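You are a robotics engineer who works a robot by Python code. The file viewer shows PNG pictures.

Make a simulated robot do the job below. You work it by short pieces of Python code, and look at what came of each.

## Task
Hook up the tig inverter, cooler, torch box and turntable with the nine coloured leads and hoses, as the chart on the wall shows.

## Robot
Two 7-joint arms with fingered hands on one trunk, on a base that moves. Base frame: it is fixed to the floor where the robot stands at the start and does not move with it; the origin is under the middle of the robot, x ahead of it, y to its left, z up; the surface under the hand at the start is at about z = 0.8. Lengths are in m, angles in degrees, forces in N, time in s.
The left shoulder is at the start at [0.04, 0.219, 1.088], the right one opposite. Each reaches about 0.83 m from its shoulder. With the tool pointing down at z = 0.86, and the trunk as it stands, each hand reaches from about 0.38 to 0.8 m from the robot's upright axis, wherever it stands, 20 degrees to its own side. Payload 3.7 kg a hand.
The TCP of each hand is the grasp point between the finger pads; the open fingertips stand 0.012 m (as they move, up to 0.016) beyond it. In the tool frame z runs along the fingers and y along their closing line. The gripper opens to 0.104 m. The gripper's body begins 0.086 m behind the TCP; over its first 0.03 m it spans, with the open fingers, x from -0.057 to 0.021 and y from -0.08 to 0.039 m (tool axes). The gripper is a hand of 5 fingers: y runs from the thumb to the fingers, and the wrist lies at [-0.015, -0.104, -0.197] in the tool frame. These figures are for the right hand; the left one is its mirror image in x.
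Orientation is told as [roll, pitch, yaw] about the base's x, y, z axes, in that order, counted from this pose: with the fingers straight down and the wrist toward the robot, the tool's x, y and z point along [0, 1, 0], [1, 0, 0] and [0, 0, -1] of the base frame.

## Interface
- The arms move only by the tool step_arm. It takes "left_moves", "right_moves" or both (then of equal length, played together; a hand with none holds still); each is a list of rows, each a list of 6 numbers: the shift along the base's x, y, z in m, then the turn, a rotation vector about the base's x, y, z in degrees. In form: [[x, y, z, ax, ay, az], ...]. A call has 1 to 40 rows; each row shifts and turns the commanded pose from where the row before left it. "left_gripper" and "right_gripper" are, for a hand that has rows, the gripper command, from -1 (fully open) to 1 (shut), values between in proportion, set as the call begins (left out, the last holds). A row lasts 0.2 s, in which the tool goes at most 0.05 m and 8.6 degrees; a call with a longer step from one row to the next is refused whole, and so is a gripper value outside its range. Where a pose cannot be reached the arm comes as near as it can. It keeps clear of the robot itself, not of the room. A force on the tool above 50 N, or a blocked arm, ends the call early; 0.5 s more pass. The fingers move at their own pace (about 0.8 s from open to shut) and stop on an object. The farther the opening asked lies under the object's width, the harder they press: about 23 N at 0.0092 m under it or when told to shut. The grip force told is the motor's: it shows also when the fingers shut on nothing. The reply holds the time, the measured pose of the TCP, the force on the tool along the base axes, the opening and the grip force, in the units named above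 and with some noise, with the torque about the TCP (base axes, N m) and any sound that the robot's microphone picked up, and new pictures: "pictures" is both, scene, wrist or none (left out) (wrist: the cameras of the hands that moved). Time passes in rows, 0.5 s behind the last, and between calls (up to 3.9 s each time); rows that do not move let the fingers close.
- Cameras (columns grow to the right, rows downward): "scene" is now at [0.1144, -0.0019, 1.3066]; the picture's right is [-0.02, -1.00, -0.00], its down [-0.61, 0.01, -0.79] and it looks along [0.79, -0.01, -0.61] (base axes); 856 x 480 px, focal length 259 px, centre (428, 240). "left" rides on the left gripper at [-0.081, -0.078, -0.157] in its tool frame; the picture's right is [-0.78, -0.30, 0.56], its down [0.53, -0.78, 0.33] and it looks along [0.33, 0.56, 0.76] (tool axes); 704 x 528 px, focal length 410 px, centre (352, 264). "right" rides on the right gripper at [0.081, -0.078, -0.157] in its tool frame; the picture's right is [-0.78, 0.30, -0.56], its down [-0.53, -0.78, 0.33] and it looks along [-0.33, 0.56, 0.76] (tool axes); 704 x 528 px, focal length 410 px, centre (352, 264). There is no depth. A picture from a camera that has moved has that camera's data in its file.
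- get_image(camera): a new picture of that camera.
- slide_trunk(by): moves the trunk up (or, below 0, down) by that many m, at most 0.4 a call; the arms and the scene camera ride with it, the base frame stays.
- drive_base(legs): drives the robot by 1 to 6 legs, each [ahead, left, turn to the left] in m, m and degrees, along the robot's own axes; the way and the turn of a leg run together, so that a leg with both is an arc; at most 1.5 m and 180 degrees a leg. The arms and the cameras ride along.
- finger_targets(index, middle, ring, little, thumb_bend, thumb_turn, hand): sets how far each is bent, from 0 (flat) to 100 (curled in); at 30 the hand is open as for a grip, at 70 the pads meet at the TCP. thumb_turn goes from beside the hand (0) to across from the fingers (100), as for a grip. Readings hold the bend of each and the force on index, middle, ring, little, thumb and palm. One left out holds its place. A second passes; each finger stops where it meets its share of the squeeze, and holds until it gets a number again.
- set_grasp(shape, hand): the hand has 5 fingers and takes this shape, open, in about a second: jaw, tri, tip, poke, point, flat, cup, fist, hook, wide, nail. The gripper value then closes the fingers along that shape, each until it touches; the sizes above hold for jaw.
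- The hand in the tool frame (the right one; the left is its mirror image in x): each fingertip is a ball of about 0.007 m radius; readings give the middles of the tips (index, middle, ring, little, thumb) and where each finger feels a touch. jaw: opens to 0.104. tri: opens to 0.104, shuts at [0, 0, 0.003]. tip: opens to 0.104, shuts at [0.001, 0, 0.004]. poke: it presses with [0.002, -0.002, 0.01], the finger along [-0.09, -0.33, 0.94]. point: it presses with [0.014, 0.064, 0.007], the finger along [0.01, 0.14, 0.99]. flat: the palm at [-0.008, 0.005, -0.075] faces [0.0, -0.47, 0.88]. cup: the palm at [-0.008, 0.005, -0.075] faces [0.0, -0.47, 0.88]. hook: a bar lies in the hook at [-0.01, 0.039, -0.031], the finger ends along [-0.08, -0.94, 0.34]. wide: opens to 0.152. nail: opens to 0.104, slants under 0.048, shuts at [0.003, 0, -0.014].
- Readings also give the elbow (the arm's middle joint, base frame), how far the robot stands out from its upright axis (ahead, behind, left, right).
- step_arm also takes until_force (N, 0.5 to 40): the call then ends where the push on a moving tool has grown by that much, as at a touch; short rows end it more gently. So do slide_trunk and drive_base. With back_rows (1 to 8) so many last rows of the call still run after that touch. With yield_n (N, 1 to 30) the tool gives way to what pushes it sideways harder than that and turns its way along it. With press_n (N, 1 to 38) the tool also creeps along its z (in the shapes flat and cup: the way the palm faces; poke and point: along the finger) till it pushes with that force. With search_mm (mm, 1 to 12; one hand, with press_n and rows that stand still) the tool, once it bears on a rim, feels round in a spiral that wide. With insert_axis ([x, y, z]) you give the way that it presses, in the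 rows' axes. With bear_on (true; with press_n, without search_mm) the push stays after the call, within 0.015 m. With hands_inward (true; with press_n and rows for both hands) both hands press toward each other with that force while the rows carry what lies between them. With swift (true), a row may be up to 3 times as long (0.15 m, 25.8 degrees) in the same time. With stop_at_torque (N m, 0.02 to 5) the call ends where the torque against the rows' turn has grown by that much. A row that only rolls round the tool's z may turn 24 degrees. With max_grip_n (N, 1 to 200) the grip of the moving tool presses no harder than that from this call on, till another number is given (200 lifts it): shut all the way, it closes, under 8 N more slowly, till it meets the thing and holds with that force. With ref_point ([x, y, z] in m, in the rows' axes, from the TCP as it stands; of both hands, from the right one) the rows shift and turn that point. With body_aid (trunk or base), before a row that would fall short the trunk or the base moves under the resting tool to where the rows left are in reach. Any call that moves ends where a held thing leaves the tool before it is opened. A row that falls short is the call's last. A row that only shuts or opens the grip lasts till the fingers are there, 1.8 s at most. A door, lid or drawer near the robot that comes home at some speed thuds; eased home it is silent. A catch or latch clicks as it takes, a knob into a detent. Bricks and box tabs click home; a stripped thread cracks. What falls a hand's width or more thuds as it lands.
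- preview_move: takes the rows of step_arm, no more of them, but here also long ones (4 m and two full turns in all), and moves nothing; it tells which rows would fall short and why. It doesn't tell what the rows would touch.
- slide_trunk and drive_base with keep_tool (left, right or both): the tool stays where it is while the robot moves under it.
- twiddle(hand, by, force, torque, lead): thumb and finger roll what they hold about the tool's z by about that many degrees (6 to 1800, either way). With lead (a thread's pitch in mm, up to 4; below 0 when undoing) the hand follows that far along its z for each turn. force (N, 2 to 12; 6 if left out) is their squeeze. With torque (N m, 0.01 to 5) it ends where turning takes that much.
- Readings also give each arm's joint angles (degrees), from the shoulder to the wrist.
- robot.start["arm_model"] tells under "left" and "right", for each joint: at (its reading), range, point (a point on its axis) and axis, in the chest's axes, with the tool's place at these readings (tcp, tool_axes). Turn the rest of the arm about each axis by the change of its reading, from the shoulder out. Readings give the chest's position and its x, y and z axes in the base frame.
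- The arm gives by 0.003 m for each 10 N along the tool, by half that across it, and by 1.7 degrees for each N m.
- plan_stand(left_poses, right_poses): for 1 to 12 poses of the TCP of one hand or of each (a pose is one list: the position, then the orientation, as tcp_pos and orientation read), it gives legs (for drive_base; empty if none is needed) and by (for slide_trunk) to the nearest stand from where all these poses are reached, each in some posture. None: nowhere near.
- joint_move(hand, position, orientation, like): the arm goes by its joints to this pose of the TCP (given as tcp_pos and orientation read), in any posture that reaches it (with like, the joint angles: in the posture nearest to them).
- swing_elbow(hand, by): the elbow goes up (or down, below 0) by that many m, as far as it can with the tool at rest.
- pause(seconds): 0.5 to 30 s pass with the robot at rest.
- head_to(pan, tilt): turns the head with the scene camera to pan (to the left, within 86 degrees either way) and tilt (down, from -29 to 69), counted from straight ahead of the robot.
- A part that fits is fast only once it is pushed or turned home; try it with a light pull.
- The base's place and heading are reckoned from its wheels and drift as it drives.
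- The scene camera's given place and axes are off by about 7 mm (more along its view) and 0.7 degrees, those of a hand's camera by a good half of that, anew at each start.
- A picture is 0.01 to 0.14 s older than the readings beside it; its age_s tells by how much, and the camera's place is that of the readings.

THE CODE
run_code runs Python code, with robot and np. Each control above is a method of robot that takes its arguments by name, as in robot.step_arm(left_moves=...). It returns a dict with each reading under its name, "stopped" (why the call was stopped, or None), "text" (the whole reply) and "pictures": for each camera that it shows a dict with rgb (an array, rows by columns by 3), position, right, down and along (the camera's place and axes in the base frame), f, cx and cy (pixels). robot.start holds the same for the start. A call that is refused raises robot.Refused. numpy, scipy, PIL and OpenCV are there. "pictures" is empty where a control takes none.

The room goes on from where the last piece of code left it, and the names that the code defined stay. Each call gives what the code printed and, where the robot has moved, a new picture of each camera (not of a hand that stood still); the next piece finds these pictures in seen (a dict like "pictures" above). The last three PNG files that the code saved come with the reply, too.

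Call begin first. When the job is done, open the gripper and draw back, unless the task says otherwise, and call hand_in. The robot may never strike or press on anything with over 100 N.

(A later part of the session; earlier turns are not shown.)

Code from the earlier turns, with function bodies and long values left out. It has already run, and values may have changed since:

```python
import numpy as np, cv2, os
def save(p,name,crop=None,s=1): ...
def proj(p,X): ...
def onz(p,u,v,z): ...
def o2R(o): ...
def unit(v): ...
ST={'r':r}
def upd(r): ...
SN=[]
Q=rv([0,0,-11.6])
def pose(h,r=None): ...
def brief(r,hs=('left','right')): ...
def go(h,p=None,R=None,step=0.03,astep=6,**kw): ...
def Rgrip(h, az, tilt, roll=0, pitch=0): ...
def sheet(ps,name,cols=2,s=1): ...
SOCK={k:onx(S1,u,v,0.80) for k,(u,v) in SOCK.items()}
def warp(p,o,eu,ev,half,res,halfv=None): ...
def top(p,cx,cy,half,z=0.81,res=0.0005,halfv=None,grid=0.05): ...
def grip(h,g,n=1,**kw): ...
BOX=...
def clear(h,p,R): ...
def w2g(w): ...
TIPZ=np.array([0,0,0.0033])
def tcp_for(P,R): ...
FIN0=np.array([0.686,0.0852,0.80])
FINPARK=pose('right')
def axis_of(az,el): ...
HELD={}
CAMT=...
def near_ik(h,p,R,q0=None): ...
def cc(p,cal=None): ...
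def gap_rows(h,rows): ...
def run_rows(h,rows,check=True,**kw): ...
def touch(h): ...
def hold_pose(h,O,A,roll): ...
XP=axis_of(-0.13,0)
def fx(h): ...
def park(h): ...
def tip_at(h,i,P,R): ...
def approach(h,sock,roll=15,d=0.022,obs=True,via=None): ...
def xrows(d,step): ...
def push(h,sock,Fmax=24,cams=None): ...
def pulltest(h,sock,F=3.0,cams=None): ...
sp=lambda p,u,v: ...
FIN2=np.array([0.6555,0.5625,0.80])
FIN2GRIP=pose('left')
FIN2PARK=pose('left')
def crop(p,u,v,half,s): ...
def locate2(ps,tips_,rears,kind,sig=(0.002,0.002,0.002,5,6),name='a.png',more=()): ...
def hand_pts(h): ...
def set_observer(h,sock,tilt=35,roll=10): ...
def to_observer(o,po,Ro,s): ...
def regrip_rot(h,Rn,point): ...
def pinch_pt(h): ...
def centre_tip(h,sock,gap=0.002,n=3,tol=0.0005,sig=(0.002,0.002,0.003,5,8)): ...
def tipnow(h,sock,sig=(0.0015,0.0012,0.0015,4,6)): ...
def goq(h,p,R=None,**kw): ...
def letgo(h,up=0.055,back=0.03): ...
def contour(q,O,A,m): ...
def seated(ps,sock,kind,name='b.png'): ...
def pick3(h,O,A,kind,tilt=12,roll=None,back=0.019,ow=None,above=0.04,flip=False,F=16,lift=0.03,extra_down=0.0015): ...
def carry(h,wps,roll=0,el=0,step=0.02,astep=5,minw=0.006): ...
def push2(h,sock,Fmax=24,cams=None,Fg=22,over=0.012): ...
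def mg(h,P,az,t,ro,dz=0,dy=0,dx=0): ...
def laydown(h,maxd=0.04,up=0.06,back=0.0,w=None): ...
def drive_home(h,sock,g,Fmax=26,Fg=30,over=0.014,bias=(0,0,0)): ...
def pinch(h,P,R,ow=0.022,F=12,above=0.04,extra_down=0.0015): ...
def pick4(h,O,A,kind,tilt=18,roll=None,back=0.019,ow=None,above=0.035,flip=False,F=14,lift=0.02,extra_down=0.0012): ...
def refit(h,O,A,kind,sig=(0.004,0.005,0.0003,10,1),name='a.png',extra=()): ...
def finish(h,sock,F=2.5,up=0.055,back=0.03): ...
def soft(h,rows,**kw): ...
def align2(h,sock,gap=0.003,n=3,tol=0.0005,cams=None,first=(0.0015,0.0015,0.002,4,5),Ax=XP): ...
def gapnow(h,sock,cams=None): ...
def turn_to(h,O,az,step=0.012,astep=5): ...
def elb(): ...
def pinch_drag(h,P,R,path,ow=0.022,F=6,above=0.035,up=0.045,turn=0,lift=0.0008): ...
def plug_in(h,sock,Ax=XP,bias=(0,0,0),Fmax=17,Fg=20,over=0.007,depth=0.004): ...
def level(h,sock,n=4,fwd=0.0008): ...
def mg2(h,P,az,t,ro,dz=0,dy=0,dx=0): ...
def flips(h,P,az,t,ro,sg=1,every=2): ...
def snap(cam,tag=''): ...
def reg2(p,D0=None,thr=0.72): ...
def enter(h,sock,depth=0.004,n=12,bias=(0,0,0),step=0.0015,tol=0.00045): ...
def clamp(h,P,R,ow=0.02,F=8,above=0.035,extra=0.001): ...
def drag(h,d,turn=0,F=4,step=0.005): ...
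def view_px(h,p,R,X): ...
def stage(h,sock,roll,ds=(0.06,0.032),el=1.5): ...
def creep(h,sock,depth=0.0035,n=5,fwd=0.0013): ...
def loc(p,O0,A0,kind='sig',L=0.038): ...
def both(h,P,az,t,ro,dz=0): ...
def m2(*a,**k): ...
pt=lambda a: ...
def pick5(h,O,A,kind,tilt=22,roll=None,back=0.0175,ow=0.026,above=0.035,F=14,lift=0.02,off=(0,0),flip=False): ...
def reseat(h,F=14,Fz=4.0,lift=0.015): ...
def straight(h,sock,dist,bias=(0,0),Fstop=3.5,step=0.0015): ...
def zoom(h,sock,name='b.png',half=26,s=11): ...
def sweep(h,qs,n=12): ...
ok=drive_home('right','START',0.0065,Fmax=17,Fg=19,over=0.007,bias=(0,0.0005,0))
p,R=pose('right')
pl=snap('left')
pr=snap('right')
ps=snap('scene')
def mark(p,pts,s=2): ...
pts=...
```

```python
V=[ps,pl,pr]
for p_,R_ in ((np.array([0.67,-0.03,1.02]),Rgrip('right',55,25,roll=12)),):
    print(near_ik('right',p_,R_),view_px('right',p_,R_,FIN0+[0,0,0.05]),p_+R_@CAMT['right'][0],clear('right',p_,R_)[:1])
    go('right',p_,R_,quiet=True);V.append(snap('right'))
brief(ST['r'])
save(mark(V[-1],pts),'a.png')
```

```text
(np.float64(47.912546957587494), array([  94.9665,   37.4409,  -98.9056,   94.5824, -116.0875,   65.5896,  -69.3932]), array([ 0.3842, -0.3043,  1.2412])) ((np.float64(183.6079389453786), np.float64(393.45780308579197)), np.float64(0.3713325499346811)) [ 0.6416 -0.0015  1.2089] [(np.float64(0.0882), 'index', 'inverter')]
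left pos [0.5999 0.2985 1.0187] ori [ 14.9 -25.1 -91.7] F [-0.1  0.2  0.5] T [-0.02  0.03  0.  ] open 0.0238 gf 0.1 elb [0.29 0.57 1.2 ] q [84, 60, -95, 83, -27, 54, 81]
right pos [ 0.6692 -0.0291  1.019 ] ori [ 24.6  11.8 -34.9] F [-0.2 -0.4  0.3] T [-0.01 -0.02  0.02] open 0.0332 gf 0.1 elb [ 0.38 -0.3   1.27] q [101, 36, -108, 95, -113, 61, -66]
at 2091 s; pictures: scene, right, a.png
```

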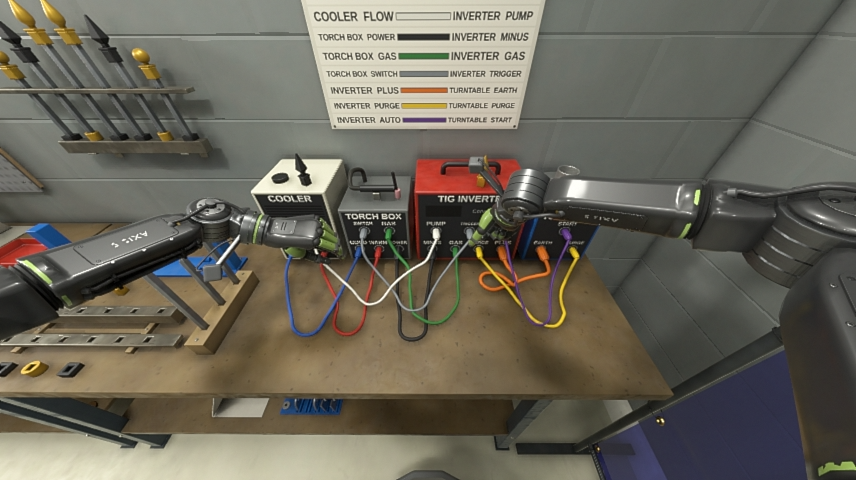

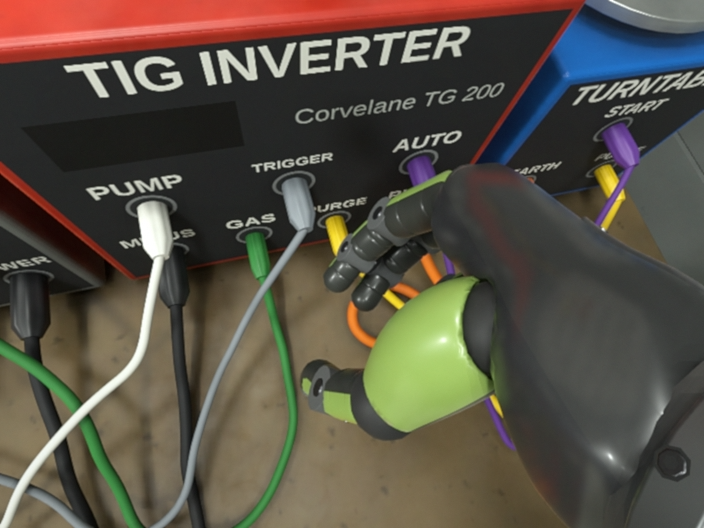

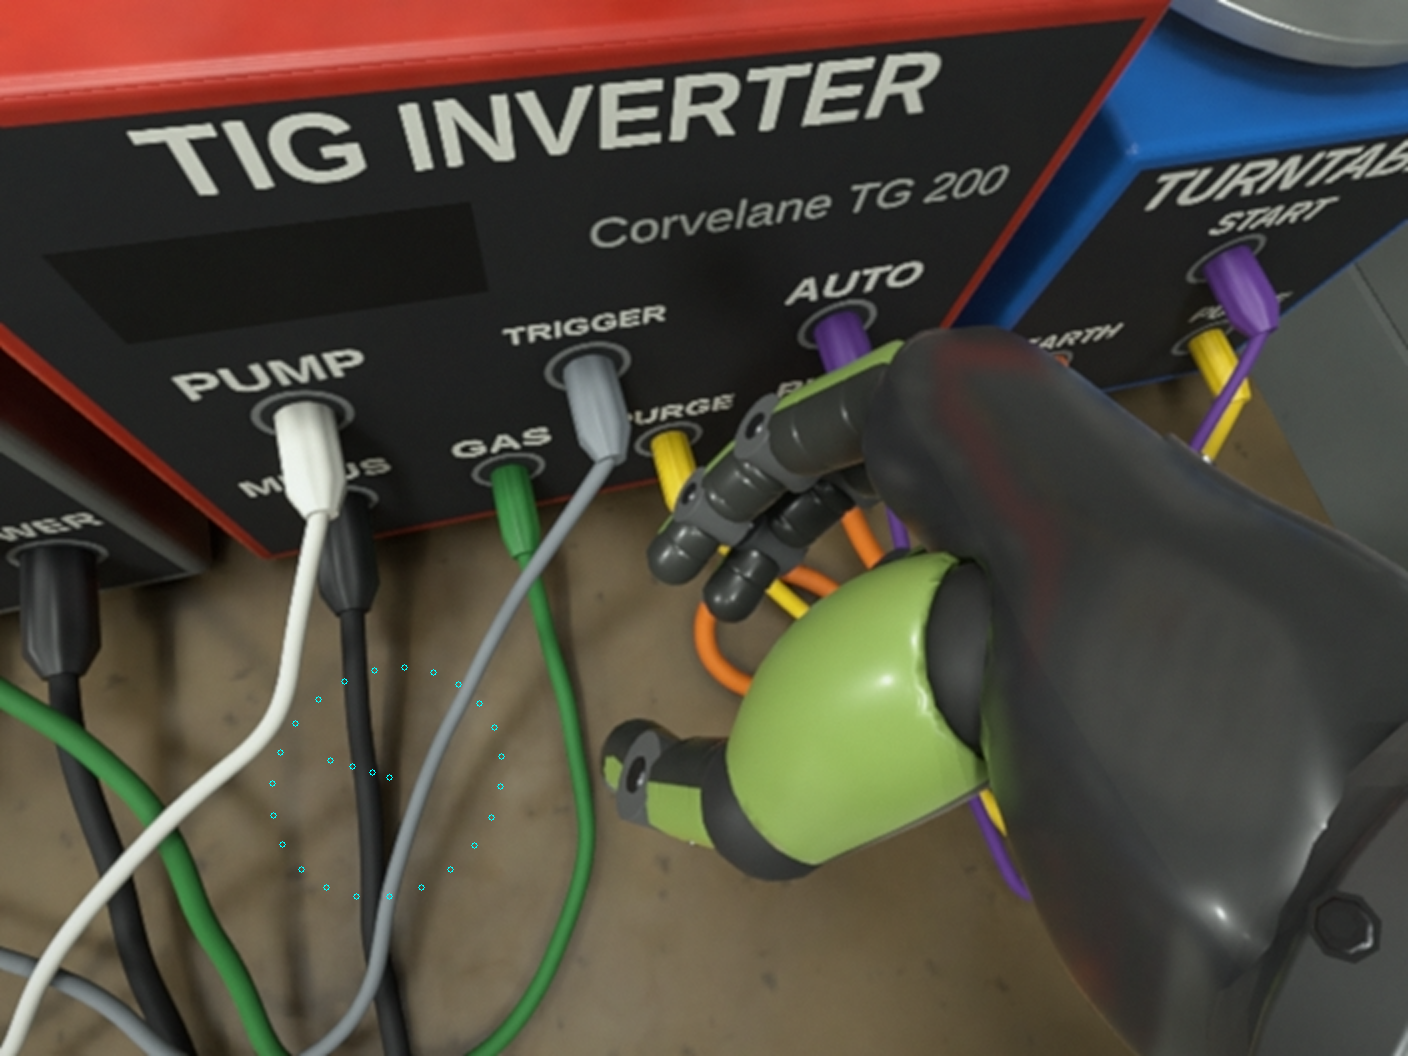

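```python
A3=dict(white=[(320,515),(300,620),(285,700),(250,755),(170,820),(95,900),(40,975)],
grey=[(607,462),(540,560),(470,685),(420,790),(390,900),(370,985),(320,1045)],
blackR=[(352,612),(358,720),(372,830),(380,960),(395,1050)],
greenT=[(0,690),(80,745),(150,810),(190,900),(235,980),(275,1050)],
greenI=[(528,560),(565,690),(585,820),(560,945),(490,1045)],
blackL=[(63,680),(80,780),(120,900),(175,1040)])
A1=dict(white=[(690,587),(760,585),(800,615),(870,660),(950,705),(1030,740),(1085,795),(1115,860)],
grey=[(678,492),(760,540),(850,562),(930,555),(1000,542),(1040,560),(1050,600)],
blackR=[(780,648),(830,635),(950,595),(1040,570),(1110,505),(1170,487)],
greenT=[(760,725),(810,665),(860,635),(950,615),(1030,595),(1075,550)],
greenI=[(770,578),(850,555),(920,520),(990,488),(1050,482),(1080,500)],
blackL=[(800,792),(900,745),(1010,690),(1140,620),(1215,560)])
def pdist(u,pl):
    pl=np.array(pl,float)/2-0.25;a=pl[:-1];b=pl[1:];t=np.clip(((u-a)*(b-a)).sum(1)/((b-a)**2).sum(1),0,1);return np.linalg.norm(a+t[:,None]*(b-a)-u,axis=1).min()
CAB={}
for k in A3:
    out=[]
    for u,v in A3[k]:
        zs=np.arange(0.803,0.95,0.001);Ps=[onz(V[3],u/2-0.25,v/2-0.25,z) for z in zs]
        d=[pdist(np.ravel(proj(cc(V[1]),P))[:2],A1[k]) for P in Ps];i=int(np.argmin(d));out.append(Ps[i]);
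    CAB[k]=np.array(out);print(k,[tuple(np.round(P,3).tolist()) for P in out])
allp=[P for k in CAB for P in CAB[k]]
save(mark(V[0],allp,4)[760:1500,1200:2200],'a.png')
```

```text
white [(0.77, 0.071, 0.932), (0.736, 0.083, 0.927), (0.714, 0.093, 0.916), (0.699, 0.107, 0.912), (0.684, 0.131, 0.916), (0.668, 0.158, 0.905), (0.651, 0.184, 0.888)]
grey [(0.766, -0.029, 0.937), (0.739, 0.002, 0.926), (0.71, 0.037, 0.884), (0.679, 0.065, 0.862), (0.643, 0.085, 0.849), (0.616, 0.098, 0.842), (0.602, 0.115, 0.85)]
blackR [(0.757, 0.081, 0.86), (0.715, 0.088, 0.848), (0.672, 0.092, 0.832), (0.622, 0.1, 0.814), (0.587, 0.101, 0.807)]
greenT [(0.741, 0.182, 0.909), (0.72, 0.167, 0.894), (0.694, 0.149, 0.887), (0.662, 0.144, 0.874), (0.632, 0.141, 0.851), (0.603, 0.138, 0.829)]
greenI [(0.764, 0.007, 0.857), (0.709, 0.003, 0.826), (0.653, 0.007, 0.811), (0.606, 0.028, 0.812), (0.58, 0.062, 0.821)]
blackL [(0.755, 0.188, 0.863), (0.717, 0.187, 0.856), (0.671, 0.183, 0.841), (0.616, 0.175, 0.823)]
at 2091 s; pictures: a.png
```

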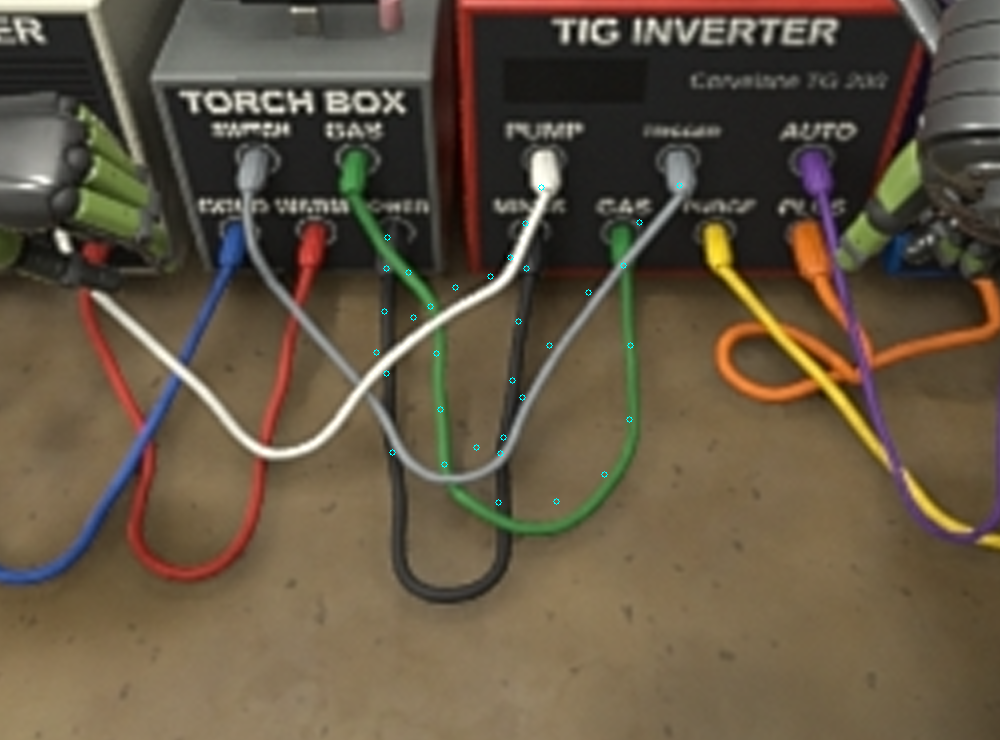

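```python
for k in A3:
    out=[]
    for u,v in A3[k]:
        zs=np.arange(0.803,0.95,0.001);Ps=[onz(cc(V[3]),u/2-0.25,v/2-0.25,z) for z in zs]
        d=[pdist(np.ravel(proj(cc(V[1]),P))[:2],A1[k]) for P in Ps];i=int(np.argmin(d));out.append(Ps[i]);
    CAB[k]=np.array(out);print(k,[tuple(np.round(P,3).tolist()) for P in out])
allp=[P for k in CAB for P in CAB[k]]
save(mark(V[0],allp,4)[760:1500,1200:2200],'a.png')
def dense(c,n=12): return np.concatenate([np.linspace(a,b,n) for a,b in zip(c[:-1],c[1:])])
DC={k:dense(CAB[k]) for k in CAB}
im=np.full((700,900,3),255,np.uint8);S=4000;uv=lambda x,y:(int((0.2-y)*S),int((0.765-x)*S))
col=dict(white=(200,200,120),grey=(120,130,150),blackR=(0,0,0),blackL=(0,0,0),greenT=(0,160,0),greenI=(0,160,0))
for k in CAB:
    for a,b in zip(CAB[k][:-1],CAB[k][1:]): cv2.line(im,uv(*a[:2]),uv(*b[:2]),col[k],24)
for k in CAB:
    for a in CAB[k]: cv2.putText(im,'%d'%((a[2]-0.8)*1000),uv(*a[:2]),0,0.6,(255,0,0),2)
cv2.circle(im,uv(*FIN0[:2]),200,(0,0,255),1);cv2.circle(im,uv(*FIN0[:2]),160,(0,200,255),1)
for y in np.arange(0,0.2,0.02):cv2.putText(im,'%.2f'%y,(uv(0,y)[0]-18,15),0,0.45,(0,0,0),1)
for x in np.arange(0.6,0.76,0.02):cv2.putText(im,'%.2f'%x,(0,uv(x,0)[1]),0,0.45,(0,0,0),1)
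save(im,'b.png')
for y in np.arange(0.04,0.135,0.005):
    print('%.3f'%y,' '.join('%3d'%(1000*min(np.linalg.norm(DC[k][:,:2]-[x,y],axis=1).min() for k in DC)) if np.hypot(x-FIN0[0],y-FIN0[1])<0.046 else '  .' for x in np.arange(0.64,0.735,0.005)))
```

```text
white [(0.762, 0.068, 0.928), (0.73, 0.081, 0.917), (0.708, 0.094, 0.899), (0.697, 0.115, 0.876), (0.68, 0.14, 0.882), (0.662, 0.169, 0.873), (0.643, 0.194, 0.858)]
grey [(0.759, -0.031, 0.931), (0.739, -0.001, 0.897), (0.705, 0.036, 0.866), (0.672, 0.063, 0.852), (0.635, 0.083, 0.84), (0.607, 0.096, 0.832), (0.591, 0.118, 0.826)]
blackR [(0.748, 0.078, 0.857), (0.707, 0.085, 0.841), (0.663, 0.089, 0.825), (0.613, 0.097, 0.807), (0.579, 0.096, 0.805)]
greenT [(0.732, 0.179, 0.904), (0.711, 0.161, 0.893), (0.685, 0.146, 0.883), (0.654, 0.142, 0.866), (0.623, 0.139, 0.843), (0.595, 0.133, 0.827)]
greenI [(0.755, 0.004, 0.854), (0.701, 0.0, 0.821), (0.645, 0.004, 0.806), (0.598, 0.025, 0.803), (0.571, 0.059, 0.814)]
blackL [(0.746, 0.185, 0.858), (0.708, 0.184, 0.85), (0.662, 0.179, 0.836), (0.608, 0.171, 0.818)]
0.040   .   .   .   .   .   .   .   .  12   9   6   .   .   .   .   .   .   .   .
0.045   .   .   .   .   .  18  15  12   8   5   2   1   4   7   .   .   .   .   .
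0.050   .   .   .   .  17  14  11   8   4   1   1   4   7  10  14  17   .   .   .
0.055   .   .   .  15  12  10   7   4   1   2   5   8  11  14  17  21  24   .   .
0.060   .   .  12  10   8   5   3   0   2   6   9  12  15  18  21  23  22   .   .
0.065   .  10   8   6   3   1   1   3   6   9  13  16  19  20  19  18  17  16   .
0.070   .   6   4   2   1   3   5   7  10  13  16  16  15  15  14  13  12  11   .
0.075   .   2   1   2   5   7   9  12  12  12  11  11  10  10   9   8   7   6   5
0.080   .   2   4   7   9   9   8   8   7   7   6   6   6   5   4   4   3   2   1
0.085   .   6   6   5   5   4   3   3   2   2   1   1   1   1   0   1   1   1   3
0.090   .   2   1   1   1   1   1   1   2   3   3   3   4   4   2   0   2   5   7
0.095   .   2   3   4   5   5   6   6   7   7   8   8   6   2   1   4   6   9  11
0.100   .   7   8   9  10  10  11  11  12  12  13   8   4   0   4   8  11  13   .
0.105   .  12  13  14  15  15  16  16  17  15  10   6   2   2   6  11  15  17   .
0.110   .   .  18  19  20  20  21  20  16  12   8   4   0   4   9  13  17   .   .
0.115   .   .   .  24  24  25  22  18  14   9   5   1   2   7  11  15  20   .   .
0.120   .   .   .   .  22  23  19  15  11   7   2   1   5   9  14  18   .   .   .
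0.125   .   .   .   .   .  18  16  12   8   4   1   4   8  12   .   .   .   .   .
0.130   .   .   .   .   .   .   .   .   5   1   2   6   .   .   .   .   .   .   .
at 2091 s; pictures: a.png, b.png
```

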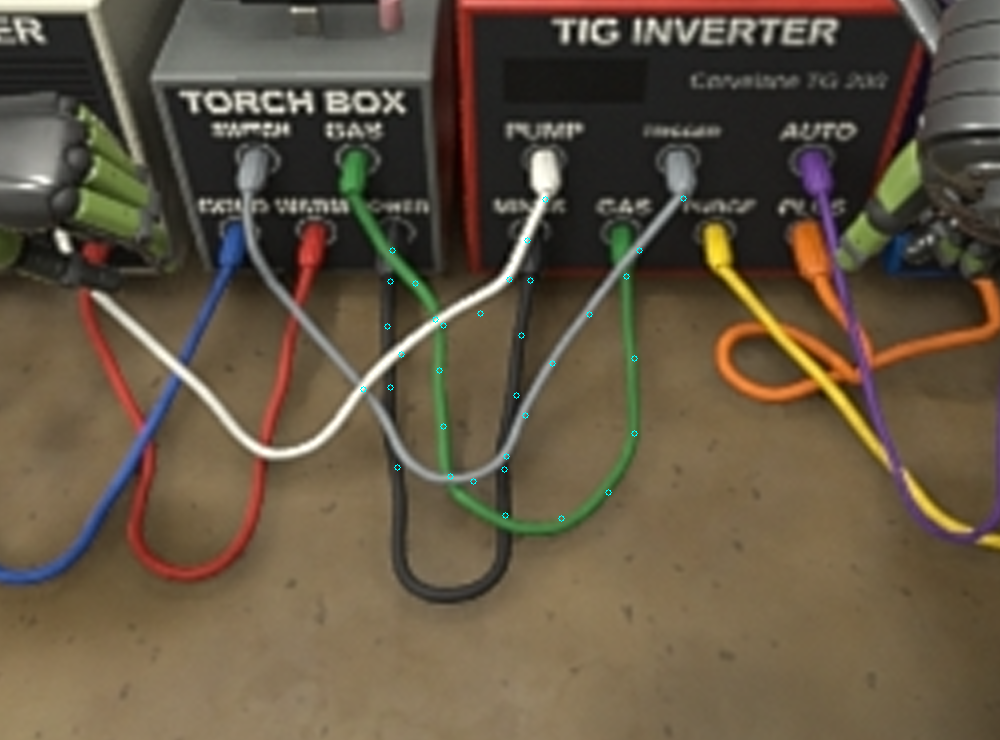

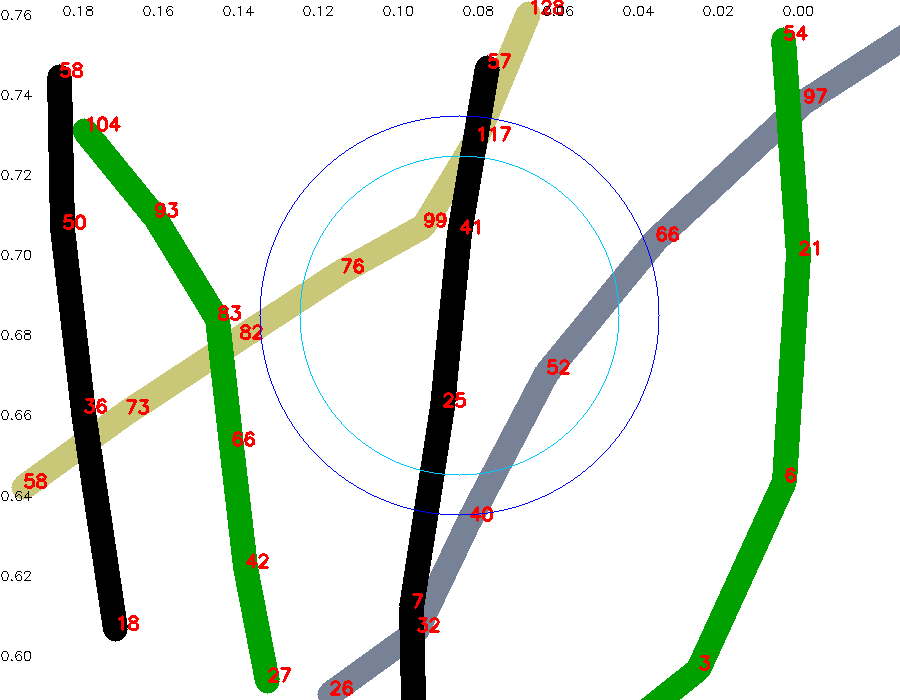

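```python
go('right',np.array([0.68,-0.13,1.09]),Rgrip('right',50,45,roll=10),quiet=True)
pr=snap('right');F1=np.array([0.83,-0.06,1.07]);u=np.ravel(proj(cc(pr),F1+[0,0,0.045]))[:2];print(u)
save(pr,'a.png')
```

```text
[123.2641 146.8923]
at 2093 s; pictures: scene, right, a.png
```

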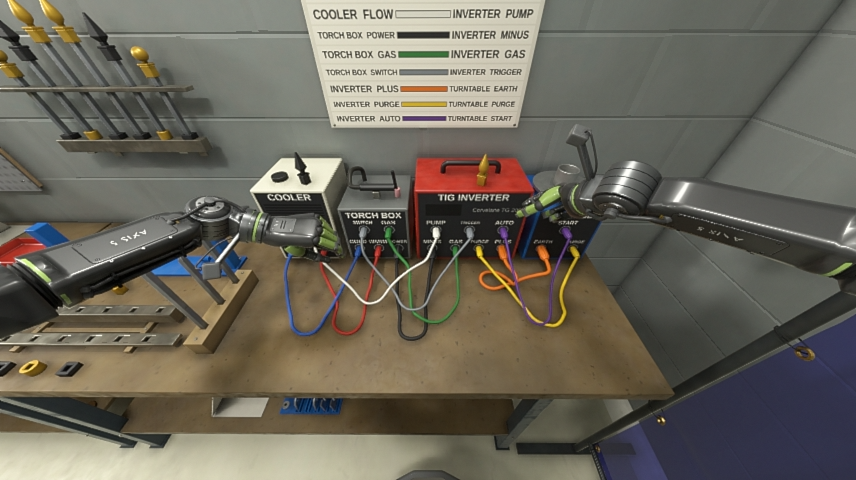

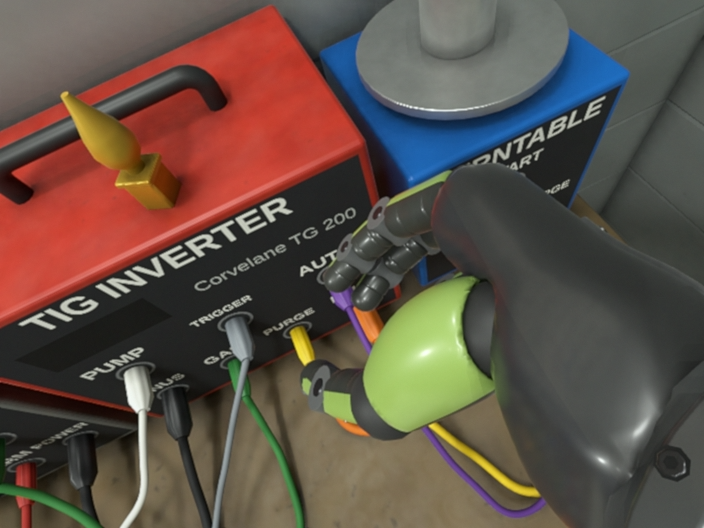

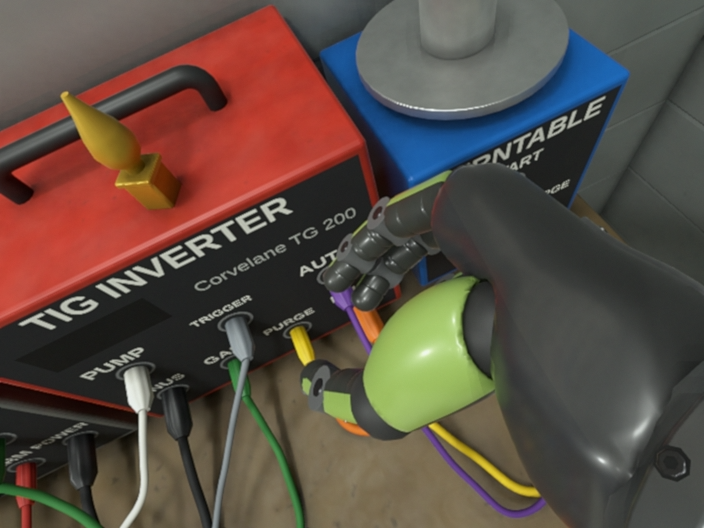

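```python
Rl=o2R([25,-60,-75]);pl_=np.array([0.70,0.13,1.12]);print(near_ik('left',pl_,Rl)[0],view_px('left',pl_,Rl,F1+[0,0,0.045]),clear('left',pl_,Rl)[:1])
go('left',pl_,Rl,quiet=True);pl=snap('left')
def side(p,C,half=0.06,res=0.0002):
    q=cc(p);v=C-np.array(q['position']);v[2]=0;v=unit(v);r=np.cross(v,[0,0,1.])
    im=warp(q,tuple(C),tuple(r),(0,0,-1),half*0.6,res,half).copy();H,W=im.shape[:2]
    for z in np.arange(-0.05,0.051,0.01):
        y=int(round(-z/res+(H-1)/2));cv2.line(im,(0,y),(14,y),(255,255,255),1);cv2.putText(im,'%.3f'%(C[2]+z),(16,y+4),0,0.4,(255,255,255),1)
        for s in (-0.02,-0.01,0,0.01,0.02):cv2.drawMarker(im,(int(round(s/res+(W-1)/2)),y),(0,255,255),cv2.MARKER_CROSS,4,1)
    return im
C=np.array([0.83,-0.06,1.115]);sheet([side(pr,C),side(pl,C)],'a.png',2)
save(top(pr,0.83,-0.06,0.04,z=1.07,res=0.00015,grid=0.01),'b.png')
```

```text
(p, o, eu, ev, half, res, halfv=None)
56.85490629579249 ((np.float64(447.8875780131077), np.float64(278.57635753610833)), np.float64(0.4112545793455985)) [(np.float64(0.1154), 'curl', 'inverter')]
at 2095 s; pictures: scene, left, a.png, b.png
```

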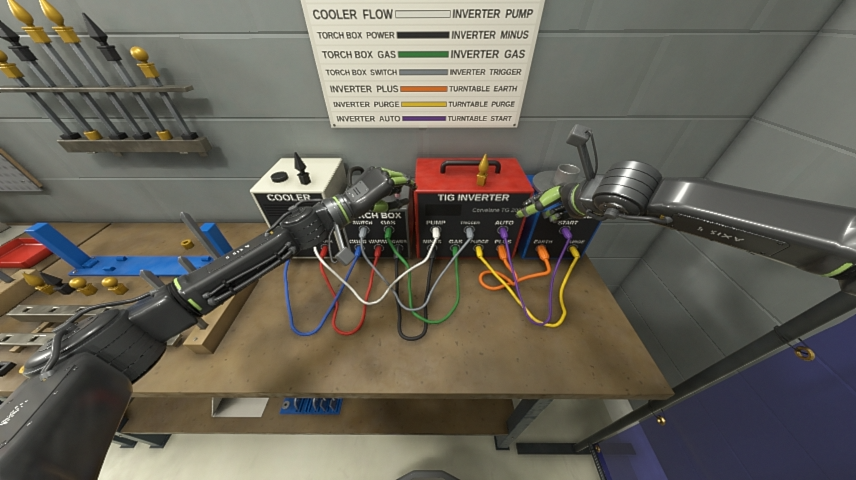

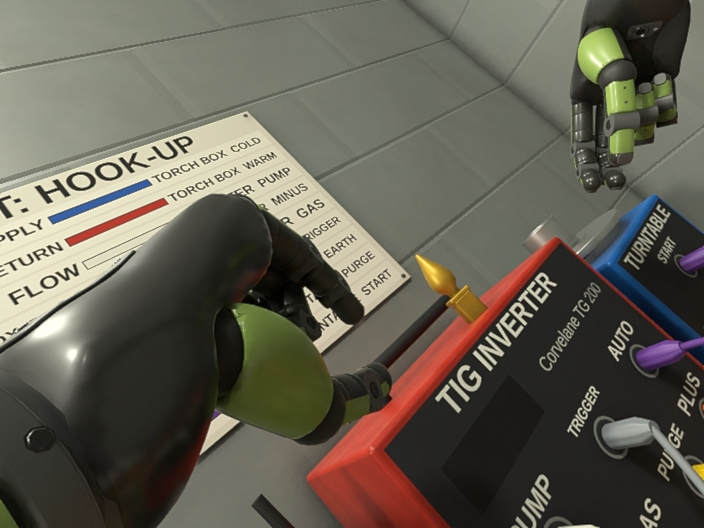

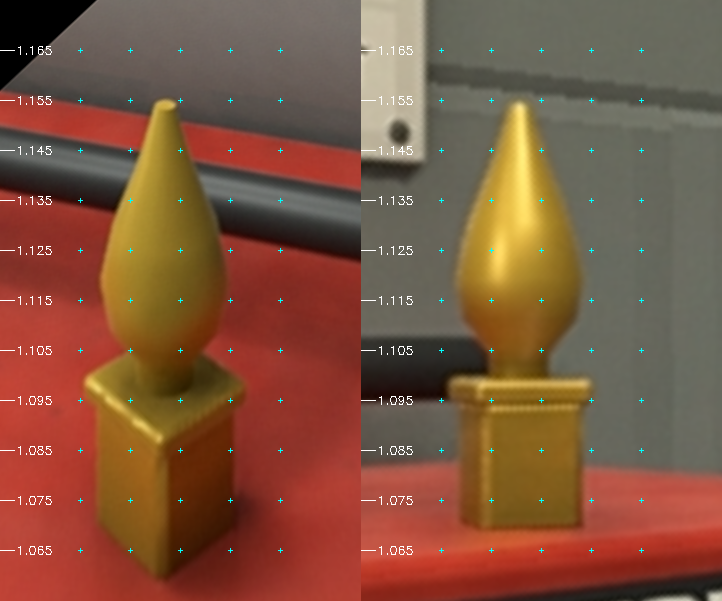

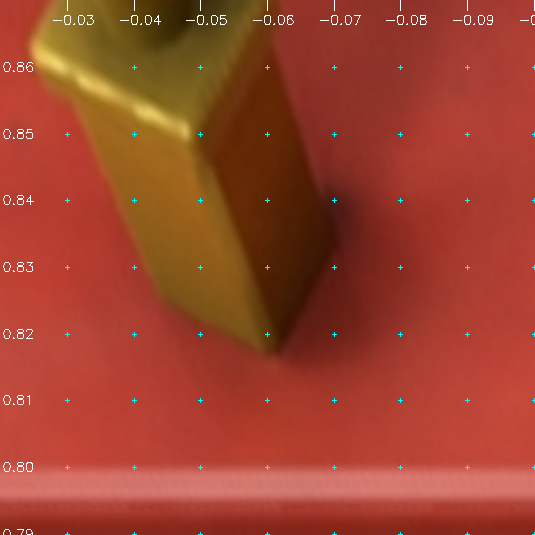

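```python
CAB['white'][3]=[0.694,0.111,0.888]
CAB['greyL']=np.array([[0.591,0.118,0.826],[0.60,0.15,0.835],[0.635,0.19,0.85],[0.70,0.26,0.90]])
DC={k:dense(CAB[k]) for k in CAB}
for s in ('PUMP','TRIG','MINUS','IGAS','TGAS','POWER'): DC['p'+s]=np.linspace(SOCK[s],SOCK[s]-0.04*XP,8)
RC={k:(0.010 if k.startswith('p') else 0.0035) for k in DC}
def tipmodel(h,w):
    s=1 if h=='right' else -1
    F=[((0.006,w/2+0.007,0.004),0.007),((0.006,w/2+0.016,-0.012),0.008),((0.004,w/2+0.024,-0.03),0.009),((0.006,0.038,-0.055),0.011),((0,-w/2-0.007,0.003),0.007),((0,-w/2-0.013,-0.012),0.009),((0,-w/2-0.02,-0.028),0.011),((-0.011,0.025,-0.03),0.009),((-0.011,0.002,-0.03),0.008),((-0.044,0.002,-0.04),0.008),((-0.028,0.035,-0.058),0.011),((-0.044,0.032,-0.06),0.011)]
    P=[(np.array(p)*[s,1,1],r) for p,r in F]+[(q,r) for n,q,r in hand_pts(h)]
    return np.array([p for p,r in P]),np.array([r for p,r in P])
def cabclear(h,p,R,w):
    C,r=tipmodel(h,w);C=p+C@R.T
    return {k:round(float((np.linalg.norm(C[:,None]-DC[k][None],axis=2)-r[:,None]).min()-RC[k]),4) for k in DC}
F1=np.array([0.8292,-0.0573,1.07]);out=[]
for h in ('right','left'):
  for S in ((0.665,0.114),(0.66,0.112),(0.712,0.058),(0.708,0.06)):
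    for az in range(-40,181,10):
        for t in (20,30,40,50):
            R=Rgrip(h,az,t);p=tcp_for([S[0],S[1],0.846],R)
            c=cabclear(h,p,R,0.034);k=min(c,key=c.get)
            cl=[x for x in clear(h,p,R) if x[2]!='table'][0][0]
            out.append((c[k],k,h,S,az,t,cl,sum(min(v,0) for v in c.values())))
out.sort(key=lambda x:-x[0]);n=0
for o in out:
    if o[6]<0.015:continue
    h,S,az,t=o[2:6];a=m2(h,np.array([S[0],S[1],0.846]),az,t,0);b=[m2(h,F1+[0,0,0.046],az-d,t,0) for d in (44,30)]
    if max(a)<8:continue
    print(o[:7],round(o[7],4),'place',a,'pick',b);n+=1
    if n>28:break
```

```text
(0.0071, 'grey', 'right', (0.66, 0.112), 60, 20, np.float64(0.0995)) 0 place (33, 26) pick [(-99, -99), (24, 24)]
(0.0052, 'white', 'right', (0.66, 0.112), 70, 20, np.float64(0.0957)) 0 place (37, 25) pick [(18, 18), (31, 31)]
(0.0047, 'greenT', 'right', (0.665, 0.114), 60, 20, np.float64(0.0945)) 0 place (32, 27) pick [(-99, -99), (24, 24)]
(0.0042, 'greenT', 'right', (0.66, 0.112), 50, 30, np.float64(0.1077)) 0 place (34, 18) pick [(11, 11), (30, 30)]
(0.0026, 'greenT', 'right', (0.66, 0.112), 50, 20, np.float64(0.1041)) 0 place (29, 25) pick [(-99, -99), (-99, -99)]
(0.0015, 'greenT', 'right', (0.665, 0.114), 50, 30, np.float64(0.1027)) 0 place (33, 18) pick [(11, 11), (30, 30)]
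(0.0014, 'grey', 'right', (0.66, 0.112), 60, 30, np.float64(0.1023)) 0 place (38, 16) pick [(27, 27), (36, 36)]
(0.0008, 'grey', 'right', (0.66, 0.112), 50, 40, np.float64(0.111)) 0 place (37, 9) pick [(27, 27), (37, 35)]
(0.0005, 'greenT', 'right', (0.66, 0.112), 40, 40, np.float64(0.1176)) 0 place (32, 15) pick [(15, 15), (30, 30)]
(0.0001, 'white', 'right', (0.665, 0.114), 70, 20, np.float64(0.0907)) 0 place (36, 25) pick [(18, 18), (31, 31)]
(-0.0001, 'greenT', 'right', (0.665, 0.114), 50, 20, np.float64(0.0991)) -0.0001 place (29, 24) pick [(-99, -99), (-99, -99)]
(-0.0005, 'greenT', 'right', (0.66, 0.112), 40, 30, np.float64(0.1136)) -0.0005 place (30, 21) pick [(-99, -99), (21, 21)]
(-0.0006, 'grey', 'right', (0.665, 0.114), 60, 30, np.float64(0.0973)) -0.0006 place (37, 16) pick [(27, 27), (36, 36)]
(-0.0008, 'grey', 'right', (0.708, 0.06), 30, 50, np.float64(0.0804)) -0.0012 place (30, 11) pick [(-99, -99), (24, 27)]
(-0.0009, 'white', 'right', (0.66, 0.112), 80, 20, np.float64(0.0929)) -0.0009 place (39, 24) pick [(28, 28), (35, 35)]
(-0.0013, 'white', 'right', (0.665, 0.114), 110, 20, np.float64(0.0704)) -0.0013 place (41, 40) pick [(38, 38), (31, 27)]
(-0.0014, 'grey', 'right', (0.66, 0.112), 80, 30, np.float64(0.0938)) -0.0014 place (44, 12) pick [(38, 38), (43, 43)]
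(-0.0016, 'grey', 'right', (0.66, 0.112), 40, 50, np.float64(0.1211)) -0.0016 place (30, 7) pick [(23, 23), (28, 32)]
(-0.0016, 'grey', 'right', (0.66, 0.112), 70, 30, np.float64(0.0976)) -0.0016 place (41, 13) pick [(33, 33), (40, 40)]
(-0.0017, 'grey', 'right', (0.712, 0.058), 30, 50, np.float64(0.0764)) -0.0022 place (30, 16) pick [(-99, -99), (24, 27)]
(-0.0018, 'grey', 'right', (0.665, 0.114), 70, 30, np.float64(0.0926)) -0.0018 place (41, 14) pick [(33, 33), (40, 40)]
(-0.0018, 'greenT', 'right', (0.66, 0.112), 40, 20, np.float64(0.1093)) -0.0018 place (25, 23) pick [(-99, -99), (-99, -99)]
(-0.0019, 'grey', 'right', (0.66, 0.112), 50, 50, np.float64(0.1139)) -0.0019 place (37, 0) pick [(27, 31), (35, 32)]
(-0.0019, 'greenT', 'left', (0.665, 0.114), 0, 20, np.float64(0.085)) -0.0029 place (12, 12) pick [(-99, -99), (-99, -99)]
(-0.0022, 'greenT', 'right', (0.665, 0.114), 40, 40, np.float64(0.1126)) -0.0022 place (31, 15) pick [(15, 15), (30, 30)]
(-0.0022, 'grey', 'right', (0.712, 0.058), 50, 50, np.float64(0.0619)) -0.0022 place (39, -2) pick [(27, 31), (35, 32)]
(-0.0023, 'white', 'right', (0.66, 0.112), 130, 30, np.float64(0.052)) -0.0023 place (36, 25) pick [(27, 14), (-99, -99)]
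(-0.0025, 'grey', 'right', (0.708, 0.06), 20, 40, np.float64(0.0833)) -0.005 place (24, 20) pick [(-99, -99), (-99, -99)]
(-0.0025, 'greenT', 'left', (0.66, 0.112), -10, 20, np.float64(0.1052)) -0.0048 place (18, 18) pick [(-99, -99), (-99, -99)]
at 2095 s; pictures: none, as the robot has not moved
```

```python
BOX.pop('fin1',None)
upd(robot.set_grasp(shape='tip',hand='right'))
Rk=Rgrip('right',27,24);G1=F1+[0,0,0.0465]
go('right',tcp_for(G1+[-0.075,-0.04,0.05],Rk),Rk,g=w2g(0.026),quiet=True);upd(robot.pause(seconds=0.6))
f=np.array(ST['r']['right_fingertips']);print(f.round(4),ST['r']['right_opening']);MID=(f[0]+f[4])/2;print(MID,TIPZ)
grip('right',w2g(0.044),n=3,quiet=True);print(np.array(ST['r']['right_fingertips'])[[0,4]].round(4))
Tk=G1-Rk@MID
go('right',Tk+[-0.035,-0.018,0.015],Rk,step=0.015,quiet=True)
pr=snap('right');pl=snap('left');C=F1+[0,0,0.045];sheet([side(pr,C),side(pl,C)],'a.png',2);brief(ST['r'])
```

```text
[[ 0.0002  0.0194  0.0047]
 [-0.0092 -0.0037 -0.047 ]
 [-0.0249 -0.007  -0.0545]
 [-0.0359 -0.008  -0.0621]
 [-0.0004 -0.0211  0.0032]] 0.0254
[-0.0001 -0.0009  0.004 ] [0.     0.     0.0033]
[[-0.0002  0.0294  0.0037]
 [-0.0002 -0.0301  0.0017]]
left pos [0.6992 0.131  1.1187] ori [ 24.7 -59.6 -74.7] F [ 0.1 -0.7  0.1] T [-0.02 -0.    0.  ] open 0.0238 gf 0.0 elb [0.34 0.5  1.1 ] q [61, 40, -64, 88, -6, 13, 63]
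right pos [ 0.7929 -0.0769  1.1333] ori [ 23.8   0.  -63.1] F [ 0.2 -0.5  0.5] T [-0.01  0.03 -0.01] open 0.0424 gf 0.1 elb [ 0.42 -0.19  1.31] q [107, 15, -106, 56, -112, 78, -66]
at 2101 s; pictures: scene, right, a.png
```

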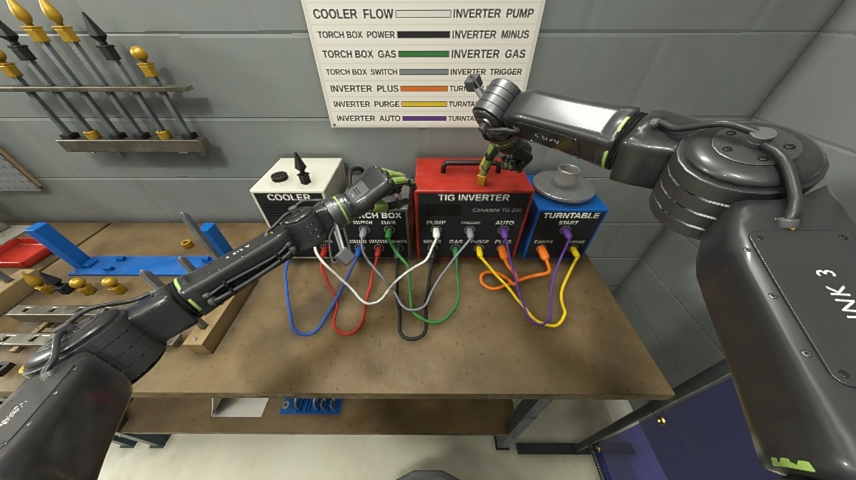

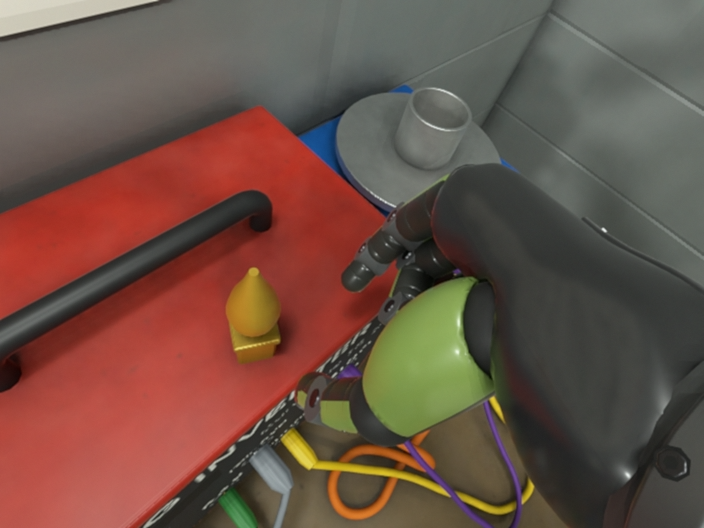

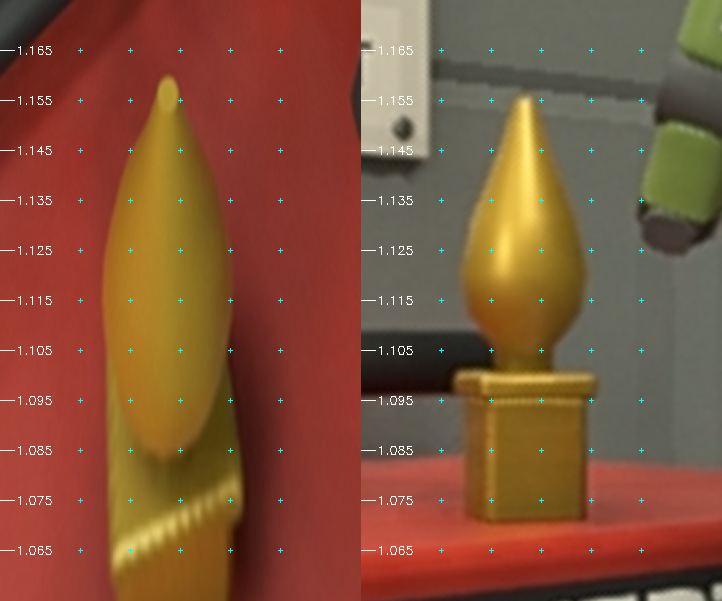

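```python
print(onz(cc(pr),253,308,1.119),onz(cc(pr),253.6,271,1.155),pr['rings'],(SN[pr['id']]['D']*1000).round(1))
go('right',Tk,Rk,step=0.008,quiet=True);upd(robot.pause(seconds=0.5))
pr=snap('right');pl=snap('left');p,R=pose('right');f=np.array(ST['r']['right_fingertips']);tips=[p+R@f[0],p+R@f[4]];print(np.round(tips,4),(tips[0]+tips[1])/2,G1,(Q.T@ST['r']['right_ft_force']).round(1))
im=top(pr,G1[0],G1[1],0.05,z=1.118,res=0.00015,grid=0.01)
save(im,'a.png');save(side(pl,C),'b.png')
```

```text
[ 0.8319 -0.0558  1.119 ] [ 0.8317 -0.056   1.155 ] [] [0. 0. 0. 0. 0. 0.]
[[ 0.8445 -0.0834  1.1168]
 [ 0.8169 -0.0307  1.1185]] [ 0.8307 -0.0571  1.1176] [ 0.8292 -0.0573  1.1165] [-0.1  1.   0.2]
at 2103 s; pictures: scene, right, a.png, b.png
```

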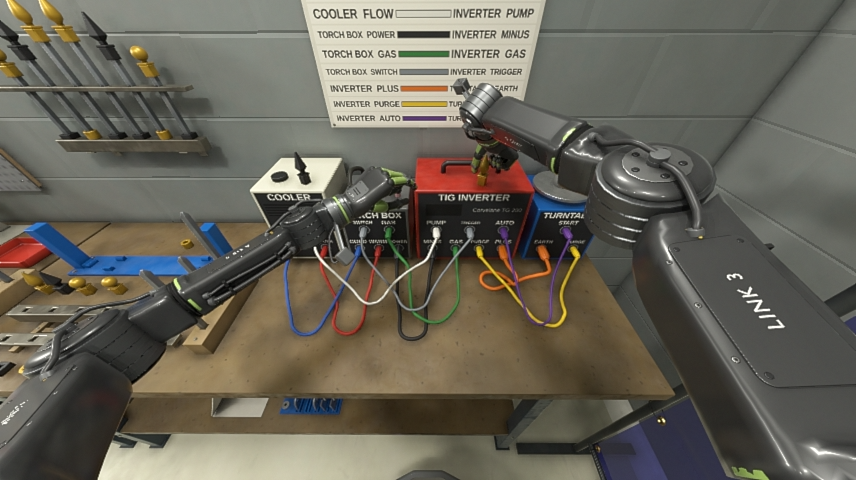

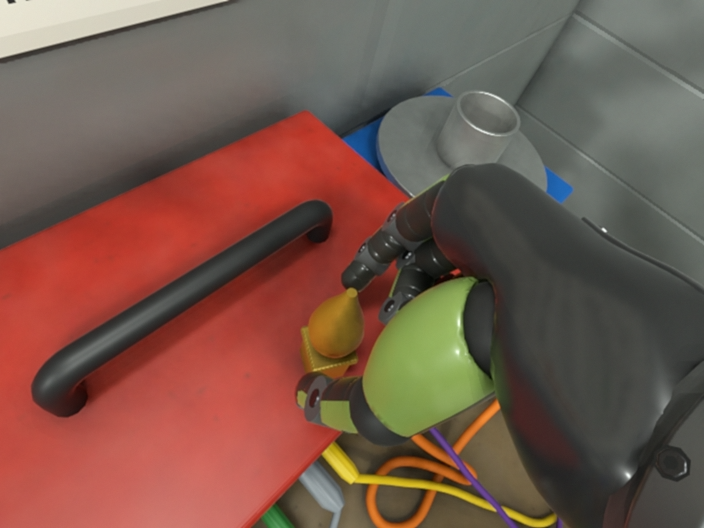

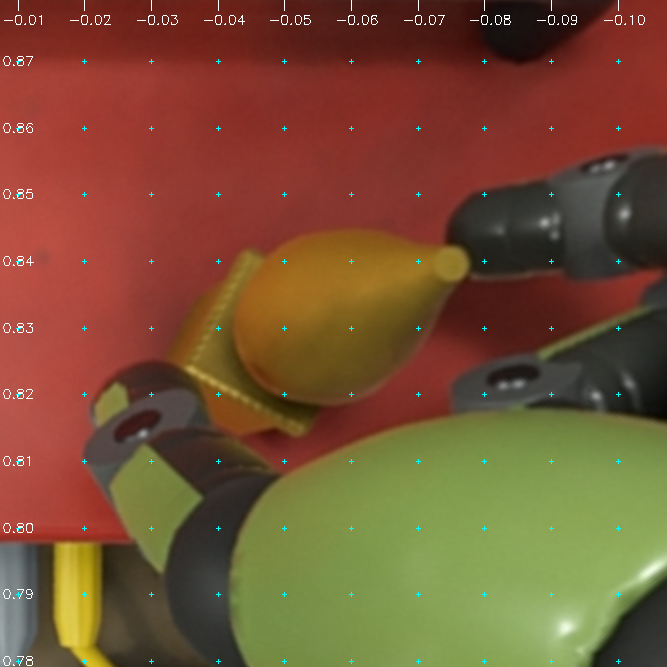

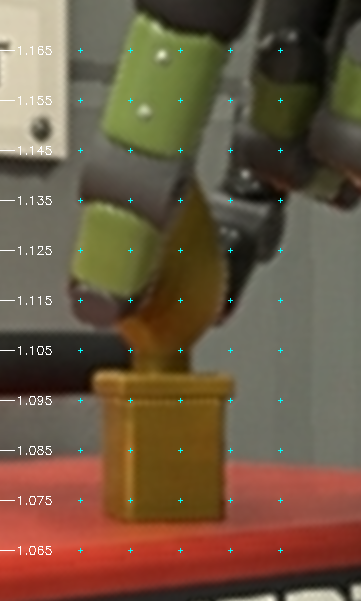

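```python
run_rows('right',[[0.0004,0.0,-0.0012,0,0,0],[0]*6],check=False,quiet=True)
soft('right',[[0]*6]*4,g=w2g(0.031),max_grip_n=5);touch('right')
soft('right',[[0]*6]*8,g=1.0,max_grip_n=4);touch('right')
soft('right',[[0]*6]*4,g=1.0,max_grip_n=9);touch('right')
a=side(snap('left'),C);p0,R0=pose('right')
run_rows('right',[[0,0,0.003,0,0,0]]*4+[[0]*6]*2,check=False,quiet=True);touch('right')
pr=snap('right');pl=snap('left');sheet([a,side(pl,C)],'b.png',2)
save(top(pr,G1[0],G1[1],0.05,z=1.111,res=0.00015,grid=0.01),'a.png');print(pose('right')[0]-p0,(Q.T@ST['r']['right_ft_force']).round(1))
```

```text
t=2105 open 33.2 
   t=2108 open 20.8 I(4N)[0, 12, 3] T(4N)[1, -13, 3]
   t=2108 open 19.9 I(9N)[1, 12, 3] T(9N)[2, -13, 3]
   t=2110 open 19.9 I(9N)[1, 12, 4] T(9N)[2, -13, 2]
[ 0.0014 -0.0021  0.0109] [ 0.5 -0.3 -0.1]
at 2110 s; pictures: scene, right, b.png, a.png
```

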